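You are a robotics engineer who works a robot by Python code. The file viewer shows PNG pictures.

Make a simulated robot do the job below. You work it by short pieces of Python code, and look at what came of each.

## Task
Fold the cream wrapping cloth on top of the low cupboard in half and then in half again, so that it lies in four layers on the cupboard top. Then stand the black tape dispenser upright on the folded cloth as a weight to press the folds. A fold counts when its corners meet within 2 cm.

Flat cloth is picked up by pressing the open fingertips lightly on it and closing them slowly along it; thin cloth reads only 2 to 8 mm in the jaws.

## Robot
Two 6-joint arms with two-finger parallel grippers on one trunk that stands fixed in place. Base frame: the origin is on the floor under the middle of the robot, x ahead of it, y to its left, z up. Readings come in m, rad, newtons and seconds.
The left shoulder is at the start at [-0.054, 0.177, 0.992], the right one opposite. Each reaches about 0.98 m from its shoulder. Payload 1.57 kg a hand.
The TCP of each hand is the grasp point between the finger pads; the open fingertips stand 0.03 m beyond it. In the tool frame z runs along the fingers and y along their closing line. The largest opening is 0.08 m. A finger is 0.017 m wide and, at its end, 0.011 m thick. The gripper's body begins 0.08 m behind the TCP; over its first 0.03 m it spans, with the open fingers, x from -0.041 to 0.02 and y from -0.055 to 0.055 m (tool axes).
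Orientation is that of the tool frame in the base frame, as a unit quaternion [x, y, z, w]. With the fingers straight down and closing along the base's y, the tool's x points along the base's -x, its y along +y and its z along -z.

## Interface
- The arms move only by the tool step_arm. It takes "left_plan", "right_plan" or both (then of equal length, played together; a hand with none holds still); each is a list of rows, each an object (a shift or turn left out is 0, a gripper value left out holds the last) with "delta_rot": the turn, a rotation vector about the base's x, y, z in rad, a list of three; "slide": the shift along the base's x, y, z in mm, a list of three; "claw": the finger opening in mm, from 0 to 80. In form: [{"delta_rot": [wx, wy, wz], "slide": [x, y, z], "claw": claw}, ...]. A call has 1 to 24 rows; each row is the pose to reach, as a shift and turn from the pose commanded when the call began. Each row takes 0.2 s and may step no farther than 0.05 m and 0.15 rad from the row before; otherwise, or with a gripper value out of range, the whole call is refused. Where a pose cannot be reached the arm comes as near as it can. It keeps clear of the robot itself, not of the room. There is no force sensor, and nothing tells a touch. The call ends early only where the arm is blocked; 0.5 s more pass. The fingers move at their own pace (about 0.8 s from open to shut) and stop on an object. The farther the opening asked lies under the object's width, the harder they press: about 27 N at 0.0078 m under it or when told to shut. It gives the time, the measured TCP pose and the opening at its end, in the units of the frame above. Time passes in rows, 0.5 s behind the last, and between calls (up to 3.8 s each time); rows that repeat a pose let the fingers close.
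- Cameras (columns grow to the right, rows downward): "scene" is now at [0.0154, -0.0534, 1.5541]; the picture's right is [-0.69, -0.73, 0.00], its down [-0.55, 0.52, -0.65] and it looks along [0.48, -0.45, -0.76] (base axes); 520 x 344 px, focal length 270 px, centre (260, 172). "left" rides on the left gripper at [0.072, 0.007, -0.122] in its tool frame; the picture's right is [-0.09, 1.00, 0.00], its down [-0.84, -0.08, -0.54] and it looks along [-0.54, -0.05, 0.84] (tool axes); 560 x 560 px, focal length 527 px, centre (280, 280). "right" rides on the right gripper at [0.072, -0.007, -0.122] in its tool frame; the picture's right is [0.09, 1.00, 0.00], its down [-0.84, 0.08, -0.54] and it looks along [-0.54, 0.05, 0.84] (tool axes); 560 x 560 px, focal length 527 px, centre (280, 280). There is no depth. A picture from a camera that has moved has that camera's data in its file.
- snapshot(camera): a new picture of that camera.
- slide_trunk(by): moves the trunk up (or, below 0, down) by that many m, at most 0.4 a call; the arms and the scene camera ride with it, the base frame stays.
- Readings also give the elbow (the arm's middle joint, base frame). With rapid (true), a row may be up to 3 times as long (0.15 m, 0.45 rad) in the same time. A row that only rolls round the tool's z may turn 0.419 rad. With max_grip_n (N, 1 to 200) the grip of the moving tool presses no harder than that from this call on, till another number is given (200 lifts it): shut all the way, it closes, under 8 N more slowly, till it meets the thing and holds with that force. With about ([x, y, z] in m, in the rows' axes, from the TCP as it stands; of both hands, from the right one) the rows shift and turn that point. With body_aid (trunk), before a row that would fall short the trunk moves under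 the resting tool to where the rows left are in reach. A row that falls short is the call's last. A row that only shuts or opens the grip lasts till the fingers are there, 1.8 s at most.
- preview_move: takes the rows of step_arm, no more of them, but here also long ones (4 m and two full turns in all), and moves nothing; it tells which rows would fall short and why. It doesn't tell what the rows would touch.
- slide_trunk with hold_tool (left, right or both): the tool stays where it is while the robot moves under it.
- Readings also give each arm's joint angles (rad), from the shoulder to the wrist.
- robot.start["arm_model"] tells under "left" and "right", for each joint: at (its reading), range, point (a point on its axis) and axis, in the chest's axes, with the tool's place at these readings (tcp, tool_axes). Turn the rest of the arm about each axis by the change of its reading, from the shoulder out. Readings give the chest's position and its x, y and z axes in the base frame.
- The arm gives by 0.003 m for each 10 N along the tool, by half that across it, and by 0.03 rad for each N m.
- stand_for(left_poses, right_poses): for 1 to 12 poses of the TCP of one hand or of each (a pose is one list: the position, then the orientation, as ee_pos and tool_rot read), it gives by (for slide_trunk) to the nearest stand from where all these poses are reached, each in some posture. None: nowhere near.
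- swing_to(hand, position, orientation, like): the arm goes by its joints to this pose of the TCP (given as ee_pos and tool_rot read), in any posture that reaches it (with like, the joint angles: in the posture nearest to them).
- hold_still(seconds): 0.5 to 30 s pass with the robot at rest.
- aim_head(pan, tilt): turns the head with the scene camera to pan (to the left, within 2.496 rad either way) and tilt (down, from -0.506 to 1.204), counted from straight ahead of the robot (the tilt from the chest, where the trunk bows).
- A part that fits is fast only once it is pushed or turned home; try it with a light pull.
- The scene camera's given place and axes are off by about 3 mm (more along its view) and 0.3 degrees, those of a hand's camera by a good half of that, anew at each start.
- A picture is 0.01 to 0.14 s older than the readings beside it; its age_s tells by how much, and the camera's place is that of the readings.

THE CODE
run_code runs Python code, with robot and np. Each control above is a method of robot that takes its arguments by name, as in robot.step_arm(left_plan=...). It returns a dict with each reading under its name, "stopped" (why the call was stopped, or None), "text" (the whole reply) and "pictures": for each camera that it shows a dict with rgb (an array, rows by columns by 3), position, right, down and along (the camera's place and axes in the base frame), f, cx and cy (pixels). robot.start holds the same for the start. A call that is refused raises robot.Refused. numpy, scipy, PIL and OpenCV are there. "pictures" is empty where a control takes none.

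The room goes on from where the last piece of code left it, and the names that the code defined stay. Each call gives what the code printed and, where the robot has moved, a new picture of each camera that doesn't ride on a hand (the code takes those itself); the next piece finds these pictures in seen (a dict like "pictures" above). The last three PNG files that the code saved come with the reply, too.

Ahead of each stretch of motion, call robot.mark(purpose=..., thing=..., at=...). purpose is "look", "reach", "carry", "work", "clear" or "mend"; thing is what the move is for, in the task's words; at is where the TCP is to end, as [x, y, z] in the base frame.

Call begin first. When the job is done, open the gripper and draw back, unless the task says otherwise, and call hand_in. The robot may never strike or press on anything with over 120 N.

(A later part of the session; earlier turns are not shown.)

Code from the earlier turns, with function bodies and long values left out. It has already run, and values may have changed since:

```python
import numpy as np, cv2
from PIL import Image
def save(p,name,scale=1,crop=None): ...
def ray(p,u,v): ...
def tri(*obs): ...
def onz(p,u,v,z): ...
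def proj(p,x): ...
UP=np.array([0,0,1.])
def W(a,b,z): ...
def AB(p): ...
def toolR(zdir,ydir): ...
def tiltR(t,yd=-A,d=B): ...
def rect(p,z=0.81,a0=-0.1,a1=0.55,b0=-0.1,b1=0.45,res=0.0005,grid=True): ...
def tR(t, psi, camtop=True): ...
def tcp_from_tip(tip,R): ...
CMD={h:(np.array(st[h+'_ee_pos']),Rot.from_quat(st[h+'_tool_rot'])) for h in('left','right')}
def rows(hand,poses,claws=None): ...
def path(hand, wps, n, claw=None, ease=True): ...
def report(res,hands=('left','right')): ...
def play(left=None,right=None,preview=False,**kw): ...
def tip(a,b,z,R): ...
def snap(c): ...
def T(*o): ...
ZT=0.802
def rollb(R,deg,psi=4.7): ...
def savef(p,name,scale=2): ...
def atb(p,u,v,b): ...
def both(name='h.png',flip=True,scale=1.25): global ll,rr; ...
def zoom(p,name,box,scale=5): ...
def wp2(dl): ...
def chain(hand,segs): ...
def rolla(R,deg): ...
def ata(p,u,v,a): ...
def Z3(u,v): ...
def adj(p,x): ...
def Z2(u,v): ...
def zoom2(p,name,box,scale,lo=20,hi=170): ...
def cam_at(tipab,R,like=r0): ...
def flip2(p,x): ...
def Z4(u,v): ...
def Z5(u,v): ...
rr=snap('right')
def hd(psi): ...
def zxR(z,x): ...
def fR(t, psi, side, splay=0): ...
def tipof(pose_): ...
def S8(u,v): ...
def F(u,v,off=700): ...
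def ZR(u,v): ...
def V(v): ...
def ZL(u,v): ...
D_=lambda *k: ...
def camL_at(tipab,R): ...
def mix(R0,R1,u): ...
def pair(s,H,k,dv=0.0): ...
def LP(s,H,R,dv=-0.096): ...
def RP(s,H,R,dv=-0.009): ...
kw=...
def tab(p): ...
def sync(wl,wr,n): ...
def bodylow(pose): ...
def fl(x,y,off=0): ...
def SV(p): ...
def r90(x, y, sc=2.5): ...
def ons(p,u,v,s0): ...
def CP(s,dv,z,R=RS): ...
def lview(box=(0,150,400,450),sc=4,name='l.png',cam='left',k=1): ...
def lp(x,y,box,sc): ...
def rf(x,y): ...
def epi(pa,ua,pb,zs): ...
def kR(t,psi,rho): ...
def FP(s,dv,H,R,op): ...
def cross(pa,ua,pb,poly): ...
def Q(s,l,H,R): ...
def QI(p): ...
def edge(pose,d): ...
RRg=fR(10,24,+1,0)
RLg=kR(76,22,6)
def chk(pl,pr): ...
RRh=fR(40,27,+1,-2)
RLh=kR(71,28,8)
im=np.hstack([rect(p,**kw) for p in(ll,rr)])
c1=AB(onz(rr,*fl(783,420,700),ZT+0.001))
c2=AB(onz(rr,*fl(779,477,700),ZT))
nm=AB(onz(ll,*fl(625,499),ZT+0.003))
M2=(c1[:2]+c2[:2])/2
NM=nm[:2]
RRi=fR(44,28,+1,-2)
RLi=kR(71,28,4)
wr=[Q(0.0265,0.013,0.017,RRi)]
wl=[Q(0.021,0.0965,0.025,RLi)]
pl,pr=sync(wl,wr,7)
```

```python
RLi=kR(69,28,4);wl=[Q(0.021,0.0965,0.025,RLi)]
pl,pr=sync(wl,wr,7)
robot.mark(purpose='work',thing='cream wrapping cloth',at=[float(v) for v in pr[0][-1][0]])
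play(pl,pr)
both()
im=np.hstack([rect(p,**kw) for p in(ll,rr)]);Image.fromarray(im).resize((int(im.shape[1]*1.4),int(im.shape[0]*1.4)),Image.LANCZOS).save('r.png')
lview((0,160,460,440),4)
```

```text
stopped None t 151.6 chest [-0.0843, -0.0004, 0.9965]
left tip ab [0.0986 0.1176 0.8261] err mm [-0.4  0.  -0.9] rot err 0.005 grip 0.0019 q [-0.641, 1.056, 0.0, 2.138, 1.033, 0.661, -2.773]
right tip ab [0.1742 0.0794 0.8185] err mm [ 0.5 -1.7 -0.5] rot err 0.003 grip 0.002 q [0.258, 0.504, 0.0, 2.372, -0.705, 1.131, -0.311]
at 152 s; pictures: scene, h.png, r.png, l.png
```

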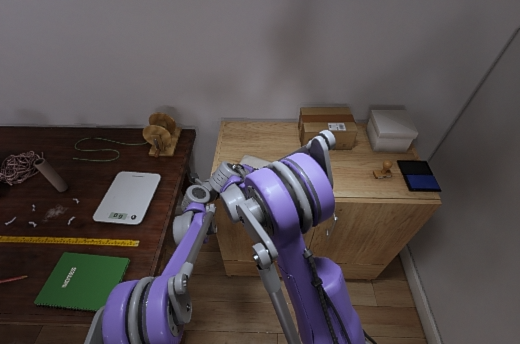

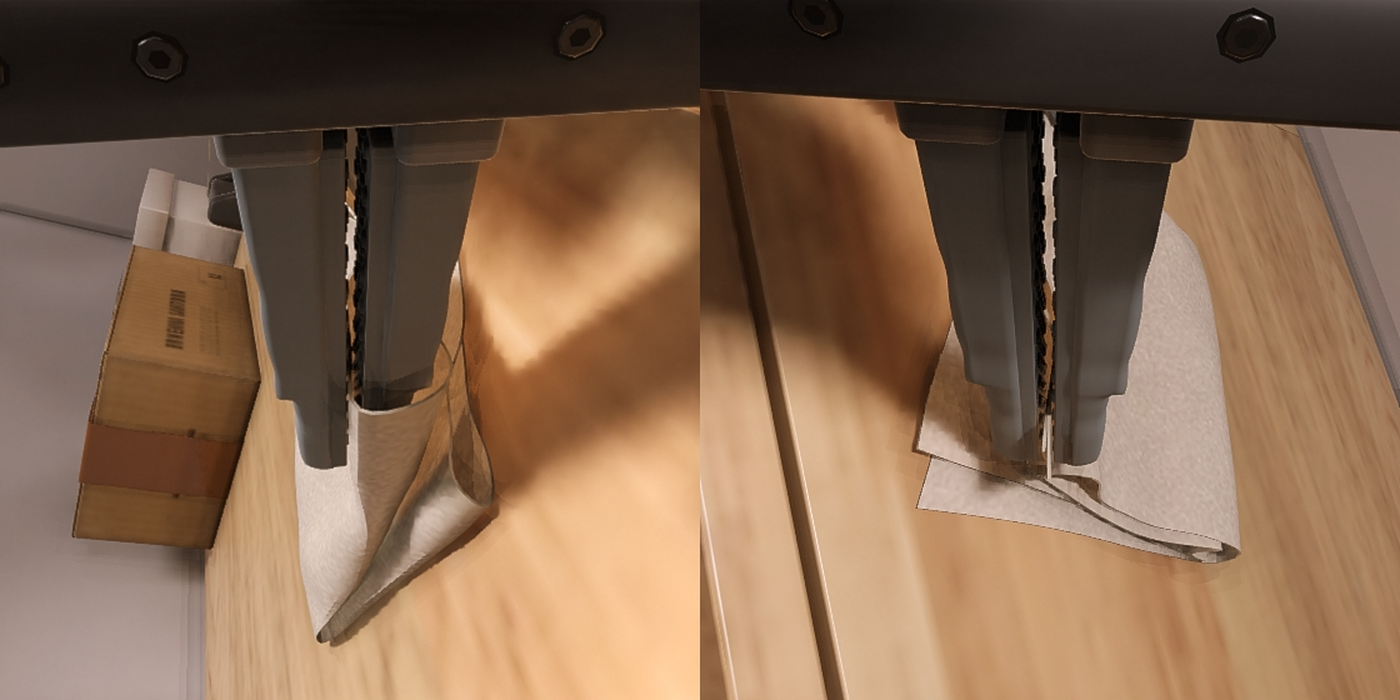

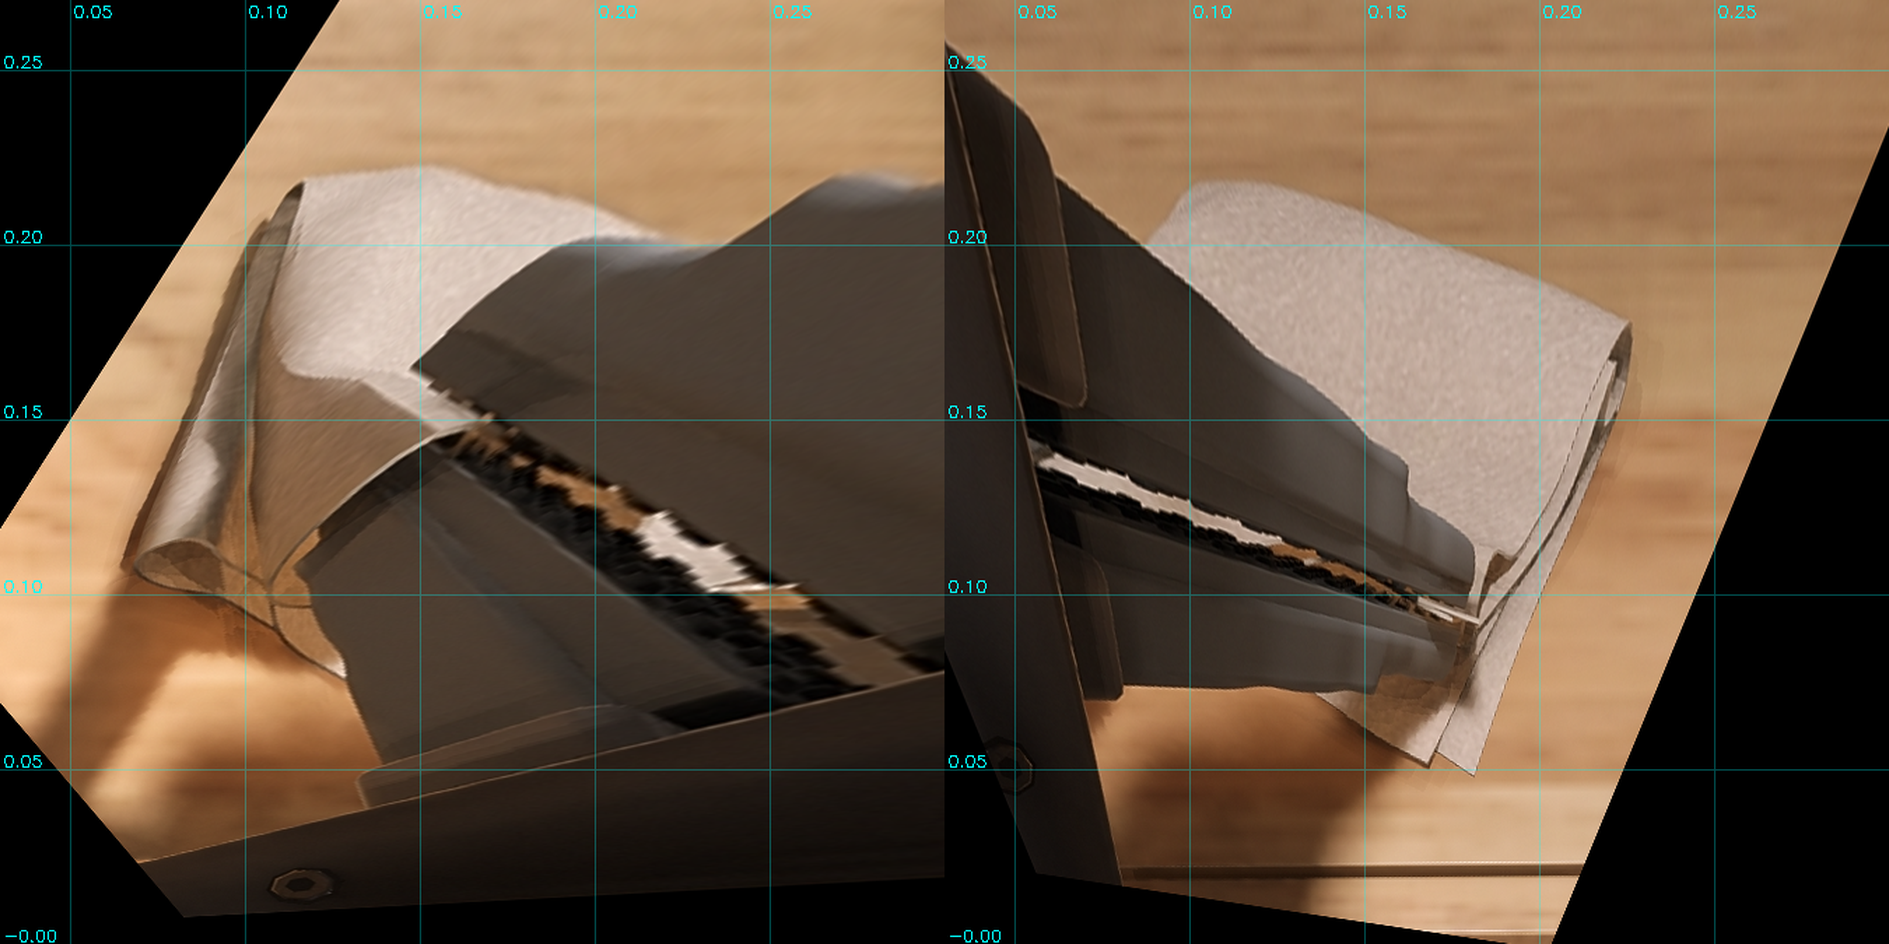

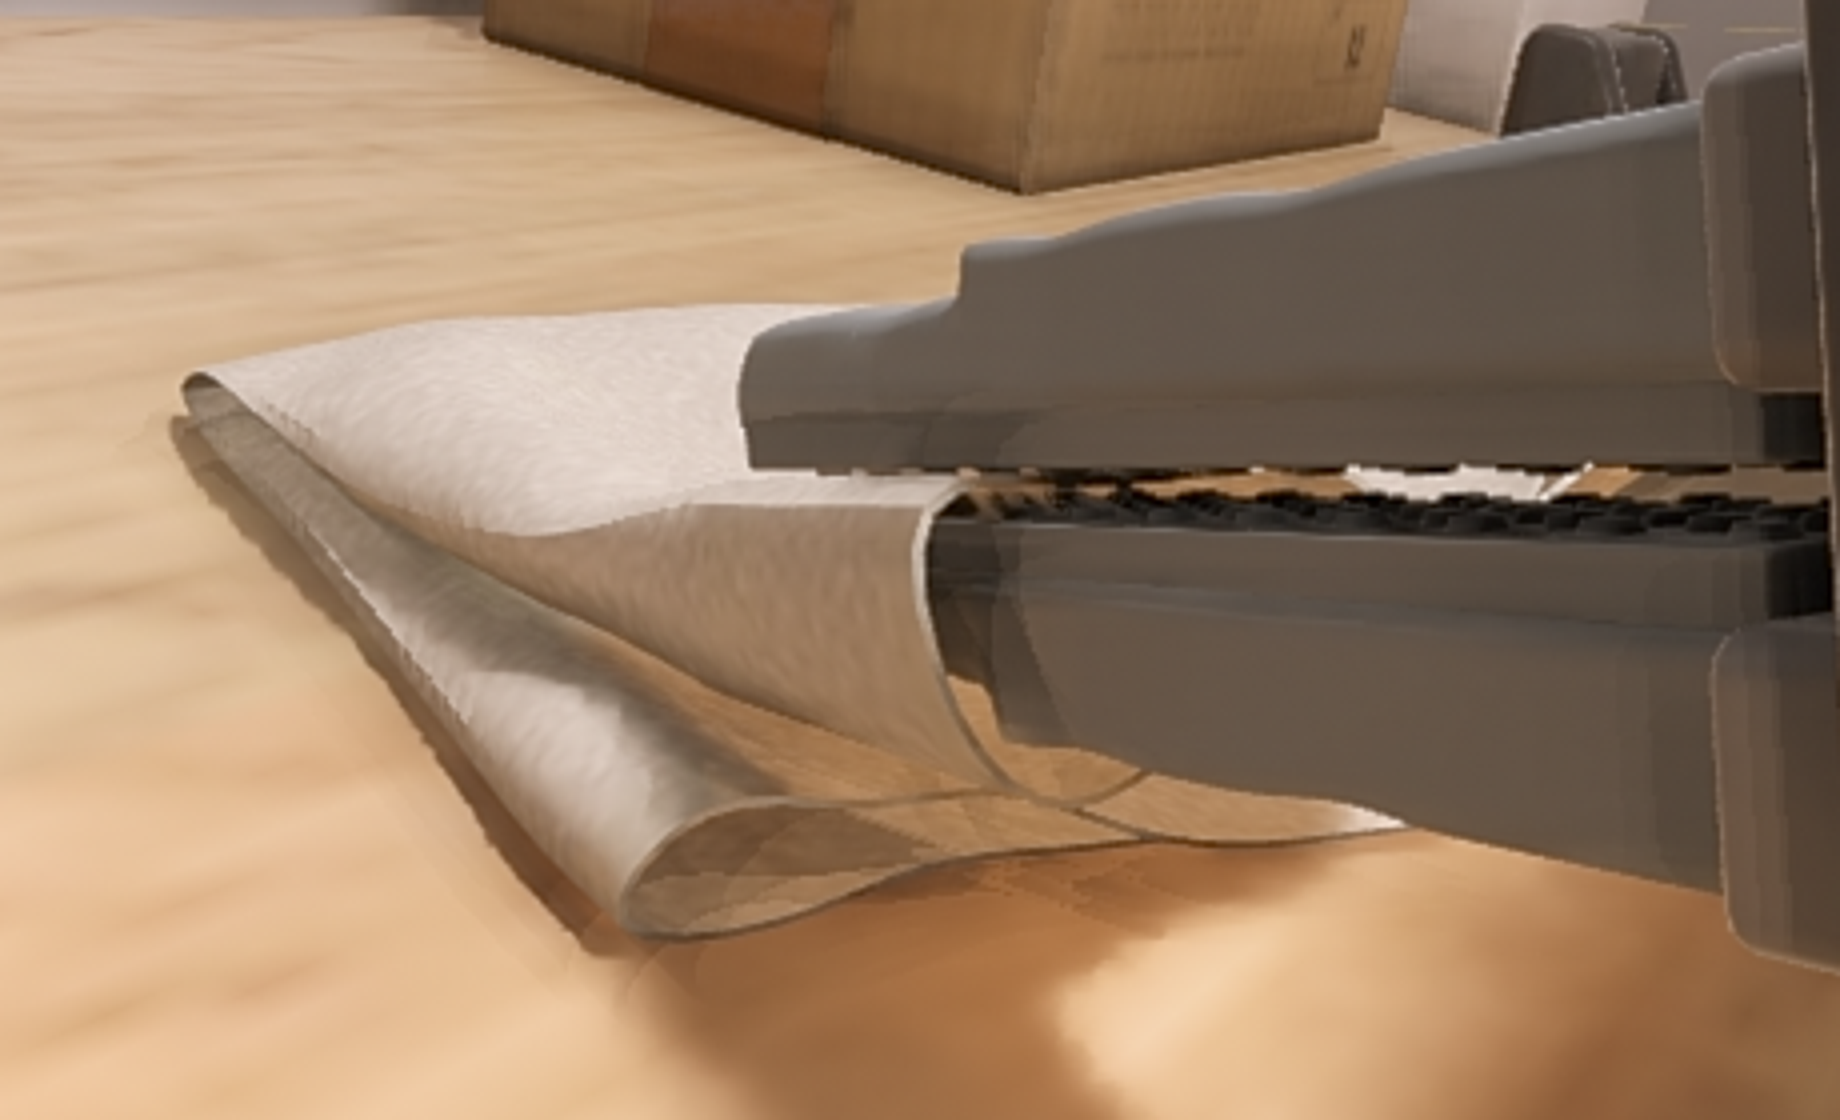

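```python
y=RLi.apply([0,1,0]);y*=np.sign(y[2]);p0=CMD['left'][0];back=-hd(24);rt=hd(114)
P,C=chain('left',[([(p0+0.006*y+0.002*rt,RLi)],3,12),([(p0+0.006*y+0.003*rt+0.026*back,RLi),(p0+0.006*y+0.05*back+0.012*UP-0.004*rt,RLi)],9,12)])
play(left=(P,C),preview=True)
robot.mark(purpose='clear',thing='cream wrapping cloth',at=[float(v) for v in P[-1][0]])
play(left=(P,C))
both()
im=np.hstack([rect(p,**kw) for p in(ll,rr)]);Image.fromarray(im).resize((int(im.shape[1]*1.4),int(im.shape[0]*1.4)),Image.LANCZOS).save('r.png')
lview((0,160,400,400),5)
```

```text
every row is in reach
stopped None t 154.3 chest [-0.0844, -0.0003, 0.9965]
left tip ab [0.0756 0.0755 0.845 ] err mm [-0.1 -0.1  0.4] rot err 0.006 grip 0.0116 q [-0.595, 0.925, 0.0, 2.22, 1.061, 0.702, -2.808]
right tip ab [0.1744 0.0795 0.8188] err mm [ 0.5 -1.7 -0.3] rot err 0.004 grip 0.002 q [0.26, 0.504, 0.0, 2.37, -0.703, 1.131, -0.312]
at 154 s; pictures: scene, h.png, r.png, l.png
```

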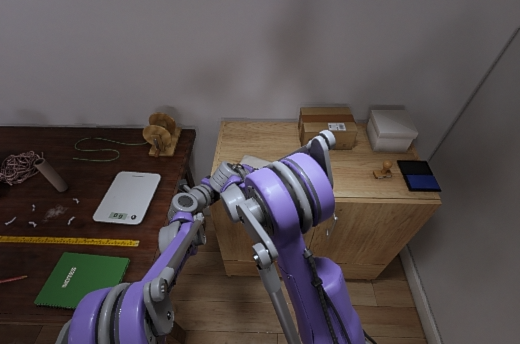

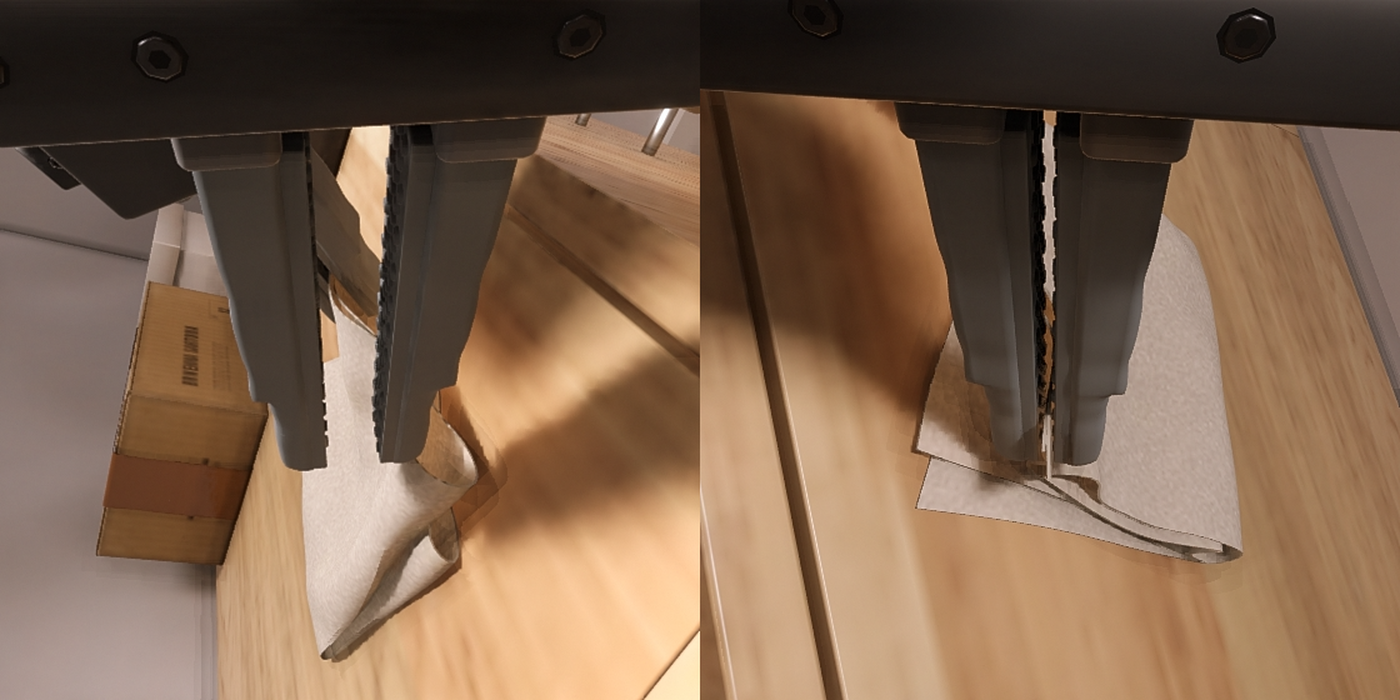

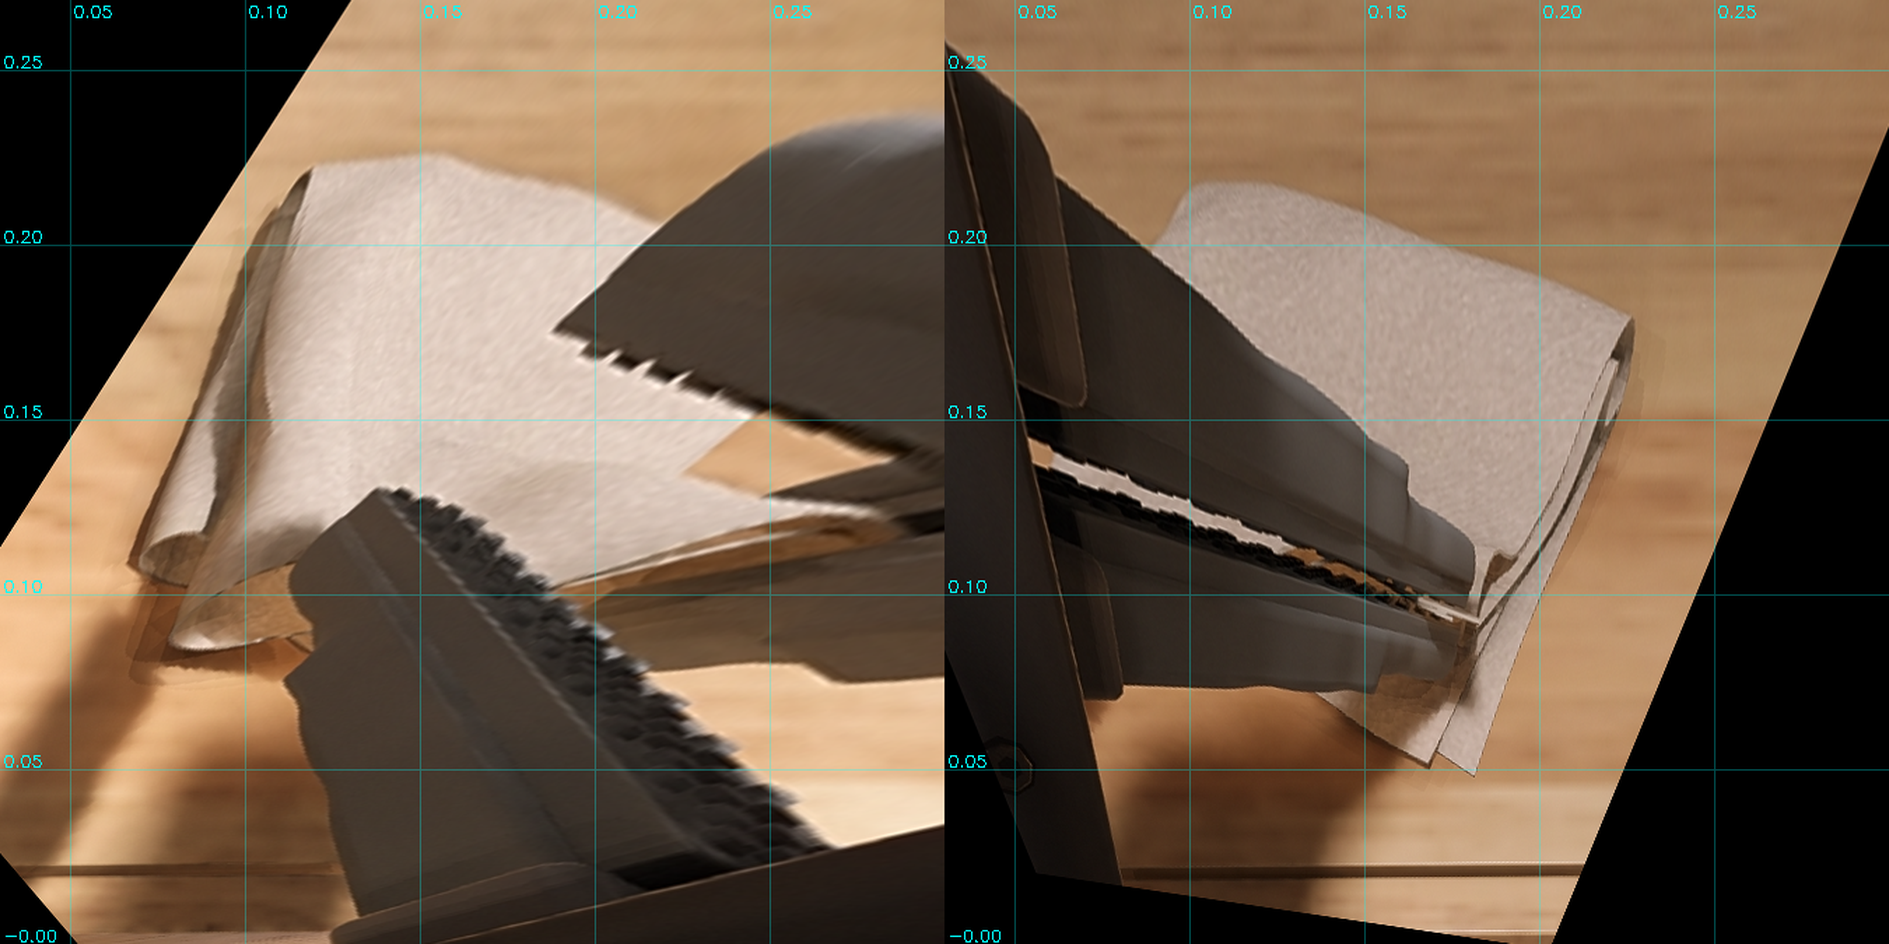

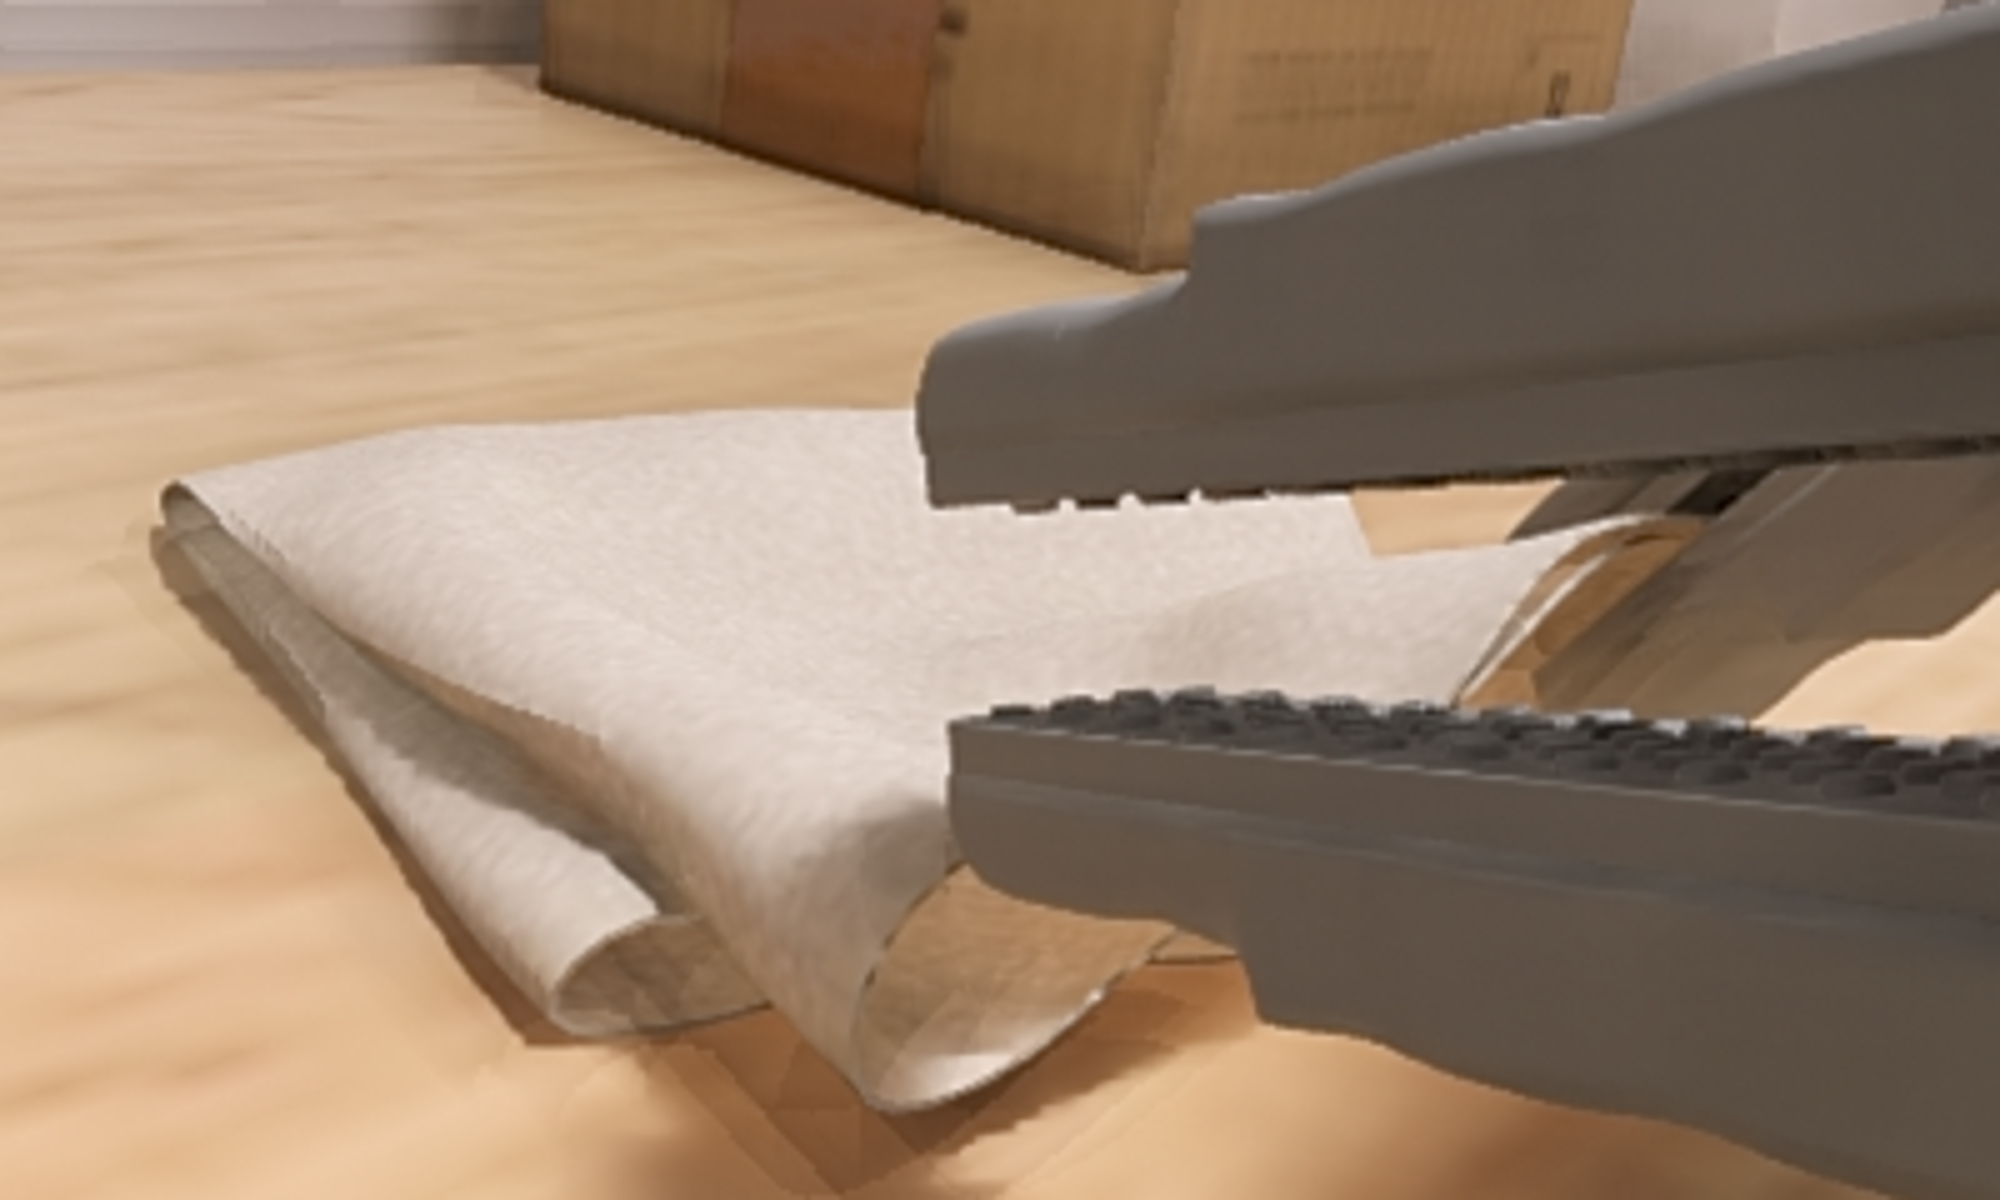

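```python
bx=(0,160);llF=ll
for n,q in dict(NM=(552,1003),NMtop=(650,912),bot=(880,1105),bot2=(1000,1070),left=(860,1000),top=(950,870),shNM=(530,1040),shFM=(845,1190),fold=(163,500),shfold=(150,535)).items():
    print(n,[QI(AB(onz(ll,*lp(*q,bx,5),ZT+z))).tolist() for z in(-0.0015,0.003,0.007,0.012,0.02)])
print(QI(AB(ll['position'])),QI(tab(CMD['left'])),QI(tab(CMD['right'])))
zoom2('right','z1.png',(140,100,460,470),3,20,220)
sc=snap('scene'); save(sc,'s.png',10,(205,140,285,200))
```

```text
NM [[0.0073, 0.1186, -0.0015], [-0.0007, 0.1217, 0.003], [-0.0079, 0.1245, 0.007], [-0.0168, 0.128, 0.012], [-0.0311, 0.1335, 0.02]]
NMtop [[0.0209, 0.1061, -0.0015], [0.0123, 0.1098, 0.003], [0.0046, 0.1131, 0.007], [-0.005, 0.1172, 0.012], [-0.0204, 0.1237, 0.02]]
bot [[-0.0118, 0.1018, -0.0015], [-0.019, 0.1057, 0.003], [-0.0254, 0.1091, 0.007], [-0.0333, 0.1134, 0.012], [-0.0461, 0.1203, 0.02]]
bot2 [[-0.0087, 0.0909, -0.0015], [-0.0161, 0.0953, 0.003], [-0.0226, 0.0991, 0.007], [-0.0307, 0.104, 0.012], [-0.0437, 0.1117, 0.02]]
left [[0.0037, 0.0963, -0.0015], [-0.0042, 0.1004, 0.003], [-0.0112, 0.1041, 0.007], [-0.0199, 0.1086, 0.012], [-0.0339, 0.1159, 0.02]]
top [[0.025, 0.0784, -0.0015], [0.0162, 0.0833, 0.003], [0.0084, 0.0877, 0.007], [-0.0014, 0.0931, 0.012], [-0.0171, 0.1019, 0.02]]
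shNM [[0.0021, 0.122, -0.0015], [-0.0057, 0.1249, 0.003], [-0.0126, 0.1276, 0.007], [-0.0213, 0.1309, 0.012], [-0.0351, 0.1361, 0.02]]
shFM [[-0.0221, 0.1091, -0.0015], [-0.0288, 0.1126, 0.003], [-0.0348, 0.1158, 0.007], [-0.0422, 0.1197, 0.012], [-0.0542, 0.126, 0.02]]
fold [[0.1233, 0.1193, -0.0015], [0.1101, 0.1224, 0.003], [0.0983, 0.1251, 0.007], [0.0836, 0.1285, 0.012], [0.0601, 0.134, 0.02]]
shfold [[0.112, 0.123, -0.0015], [0.0993, 0.1259, 0.003], [0.088, 0.1285, 0.007], [0.0739, 0.1318, 0.012], [0.0512, 0.1369, 0.02]]
[-0.1719  0.1881  0.0989] [-0.0274  0.1021  0.0426] [0.0265 0.013  0.017 ]
at 154 s; pictures: z1.png, s.png
```

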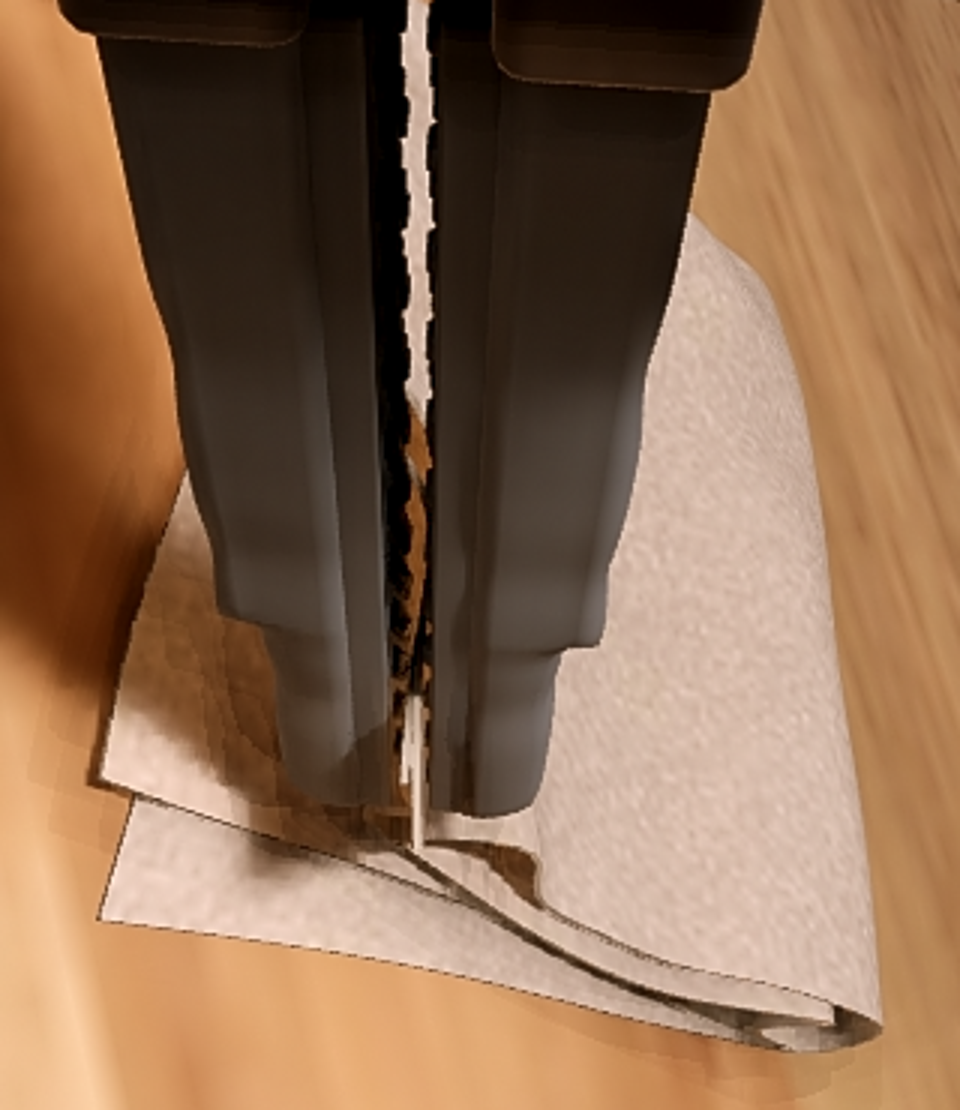

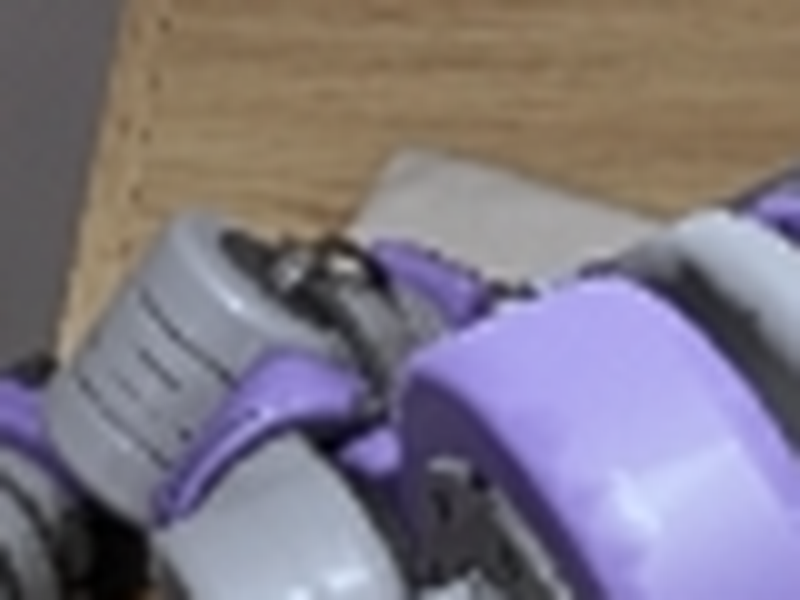

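```python
RLp=kR(67,24,4)
P,C=chain('left',[([Q(-0.037,0.106,0.031,RLp),Q(-0.033,0.108,0.019,RLp)],5,0),([Q(0.004,0.112,0.0205,RLp)],9,0)])
C=[4]+[0]*(len(P)-1)
print([round(bodylow(p),3) for p in P])
play(left=(P,C),preview=True)
robot.mark(purpose='mend',thing='cream wrapping cloth',at=[float(v) for v in P[-1][0]])
play(left=(P,C))
both()
im=np.hstack([rect(p,**kw) for p in(ll,rr)]);Image.fromarray(im).resize((int(im.shape[1]*1.4),int(im.shape[0]*1.4)),Image.LANCZOS).save('r.png')
lview((0,160,400,400),5)
```

```text
[np.float64(0.029), np.float64(0.027), np.float64(0.023), np.float64(0.016), np.float64(0.01), np.float64(0.01), np.float64(0.01), np.float64(0.011), np.float64(0.011), np.float64(0.011), np.float64(0.011), np.float64(0.011), np.float64(0.012), np.float64(0.012)]
every row is in reach
stopped None t 157.4 chest [-0.0843, -0.0005, 0.9966]
left tip ab [0.0802 0.1112 0.8221] err mm [ 1.   1.6 -0.4] rot err 0.005 grip 0.0 q [-0.632, 1.018, 0.0, 2.169, 0.951, 0.623, -2.686]
right tip ab [0.1744 0.0795 0.8186] err mm [ 0.6 -1.6 -0.4] rot err 0.004 grip 0.002 q [0.26, 0.504, 0.0, 2.37, -0.703, 1.131, -0.312]
at 157 s; pictures: scene, h.png, r.png, l.png
```

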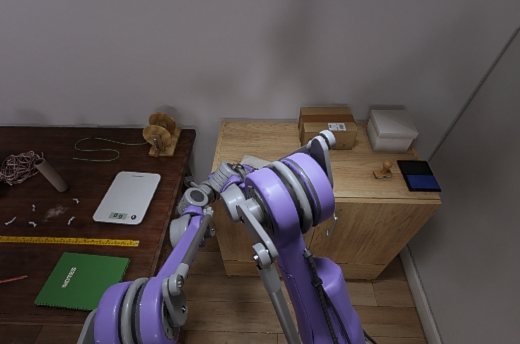

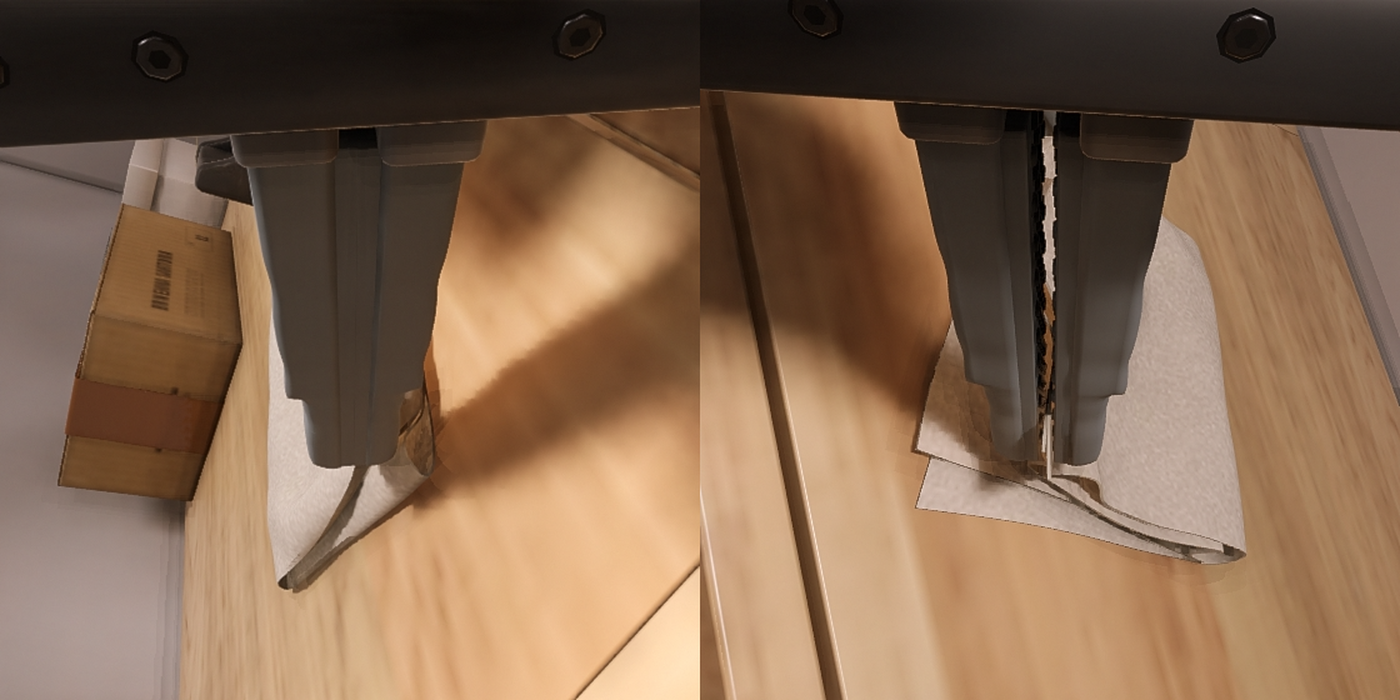

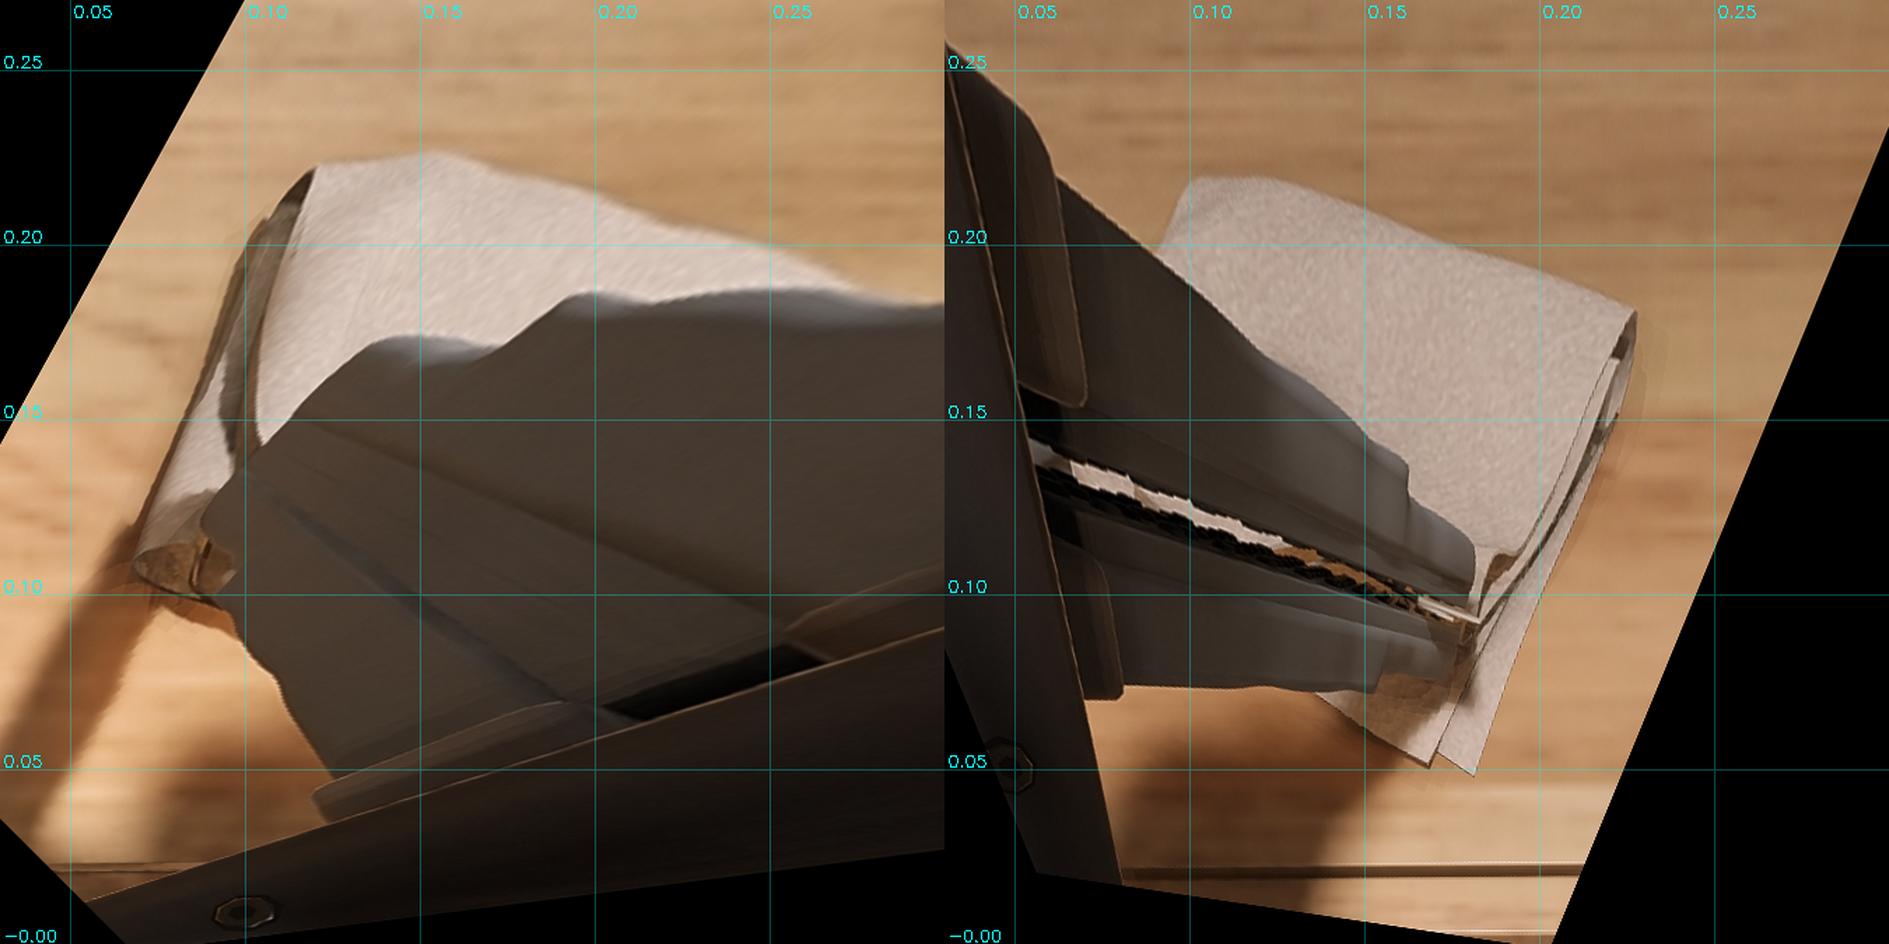

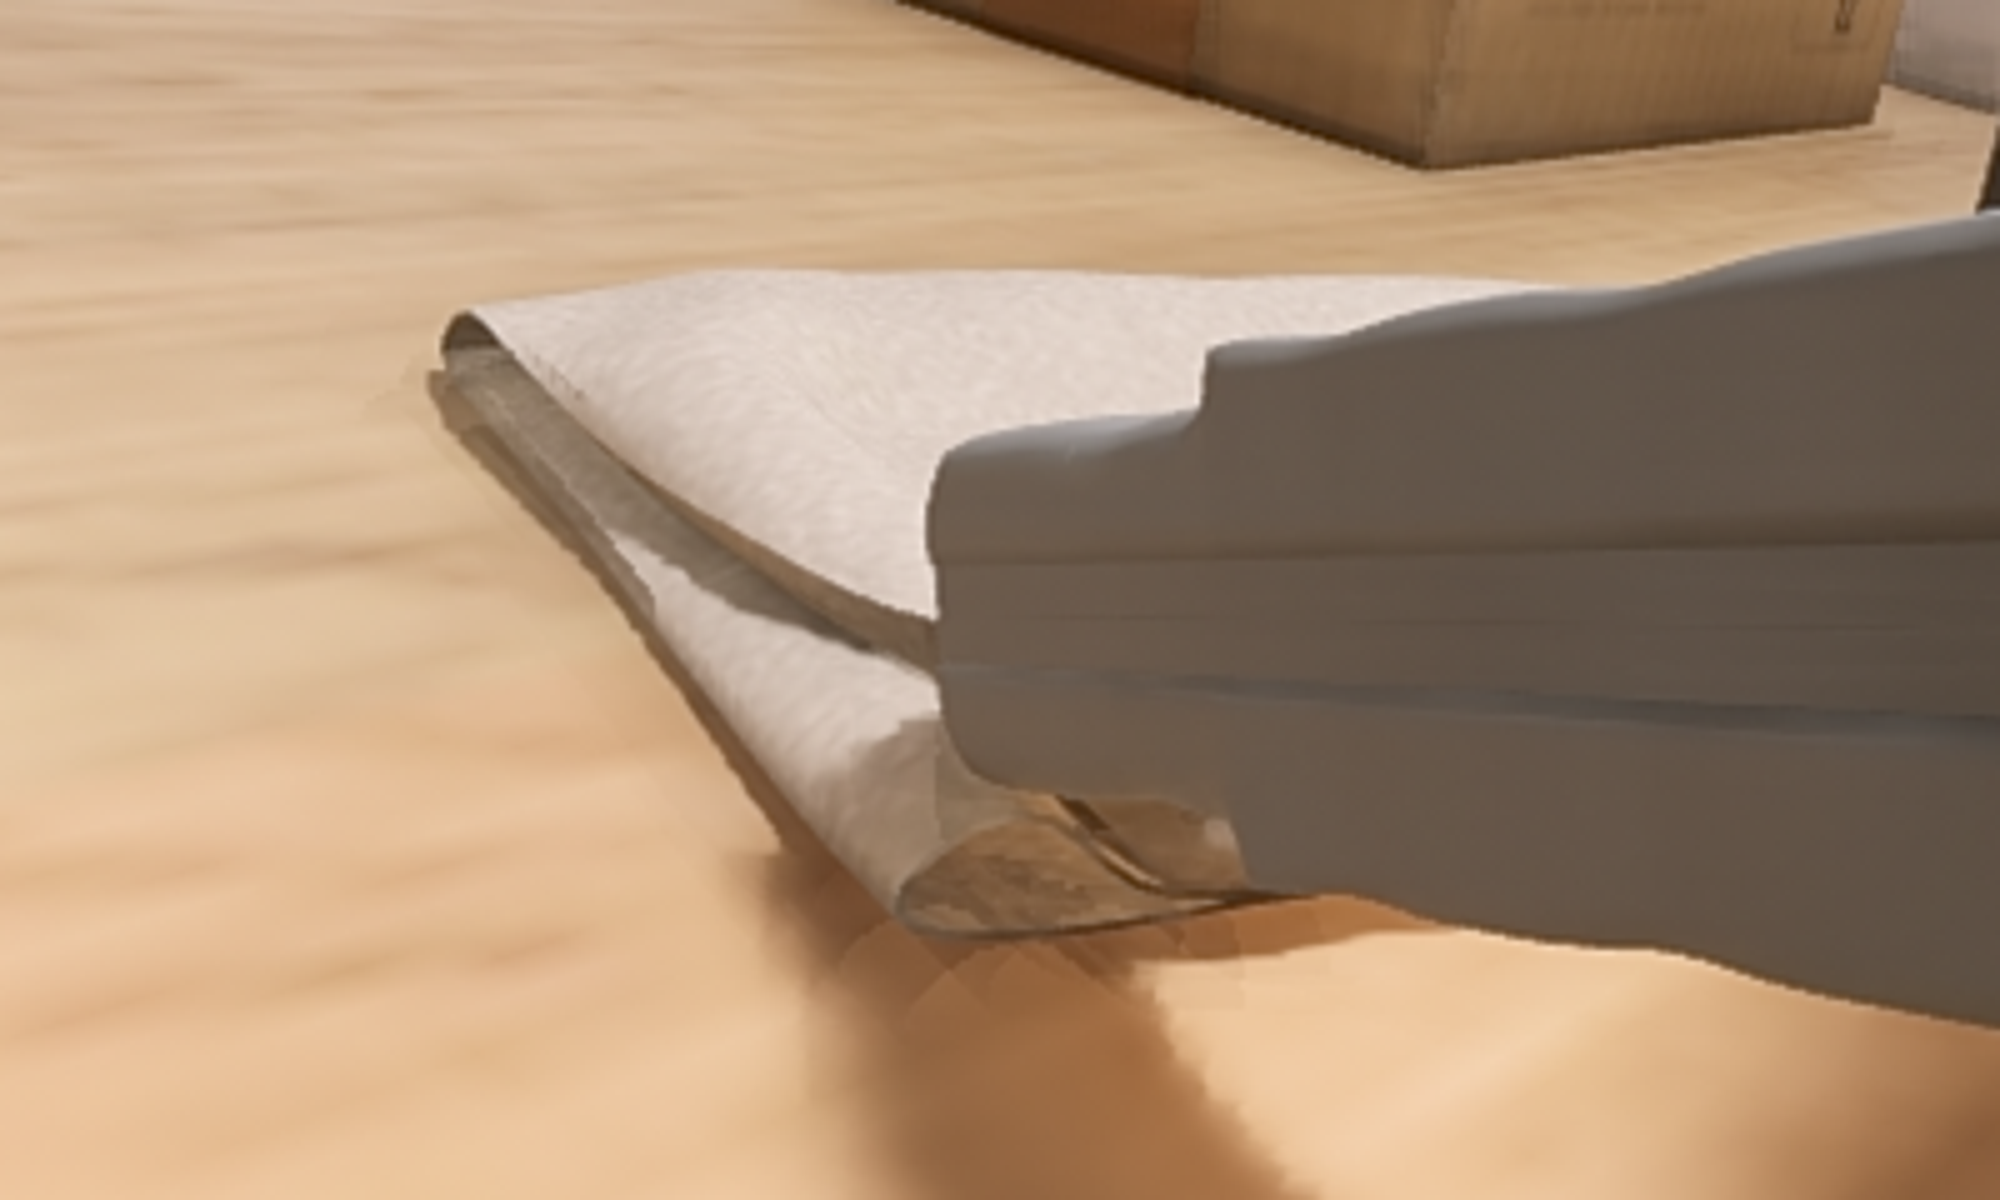

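```python
P,C=chain('left',[([Q(-0.02,0.113,0.026,RLp),Q(-0.05,0.118,0.050,RLp)],7,24)])
C=[0,0,0,6,12,18,24]
robot.mark(purpose='clear',thing='cream wrapping cloth',at=[float(v) for v in P[-1][0]])
llG=ll
play(left=(P,C))
both()
im=np.hstack([rect(p,**kw) for p in(ll,rr)]);Image.fromarray(im).resize((int(im.shape[1]*1.4),int(im.shape[0]*1.4)),Image.LANCZOS).save('r.png')
lview((0,160,400,400),5)
```

```text
stopped None t 159.3 chest [-0.0842, -0.0004, 0.9966]
left tip ab [0.0535 0.0634 0.8519] err mm [ 0.4  0.7 -0.1] rot err 0.006 grip 0.0245 q [-0.581, 0.859, 0.0, 2.238, 0.988, 0.661, -2.733]
right tip ab [0.1744 0.0796 0.8186] err mm [ 0.5 -1.5 -0.4] rot err 0.004 grip 0.002 q [0.26, 0.504, 0.0, 2.37, -0.703, 1.131, -0.312]
at 159 s; pictures: scene, h.png, r.png, l.png
```

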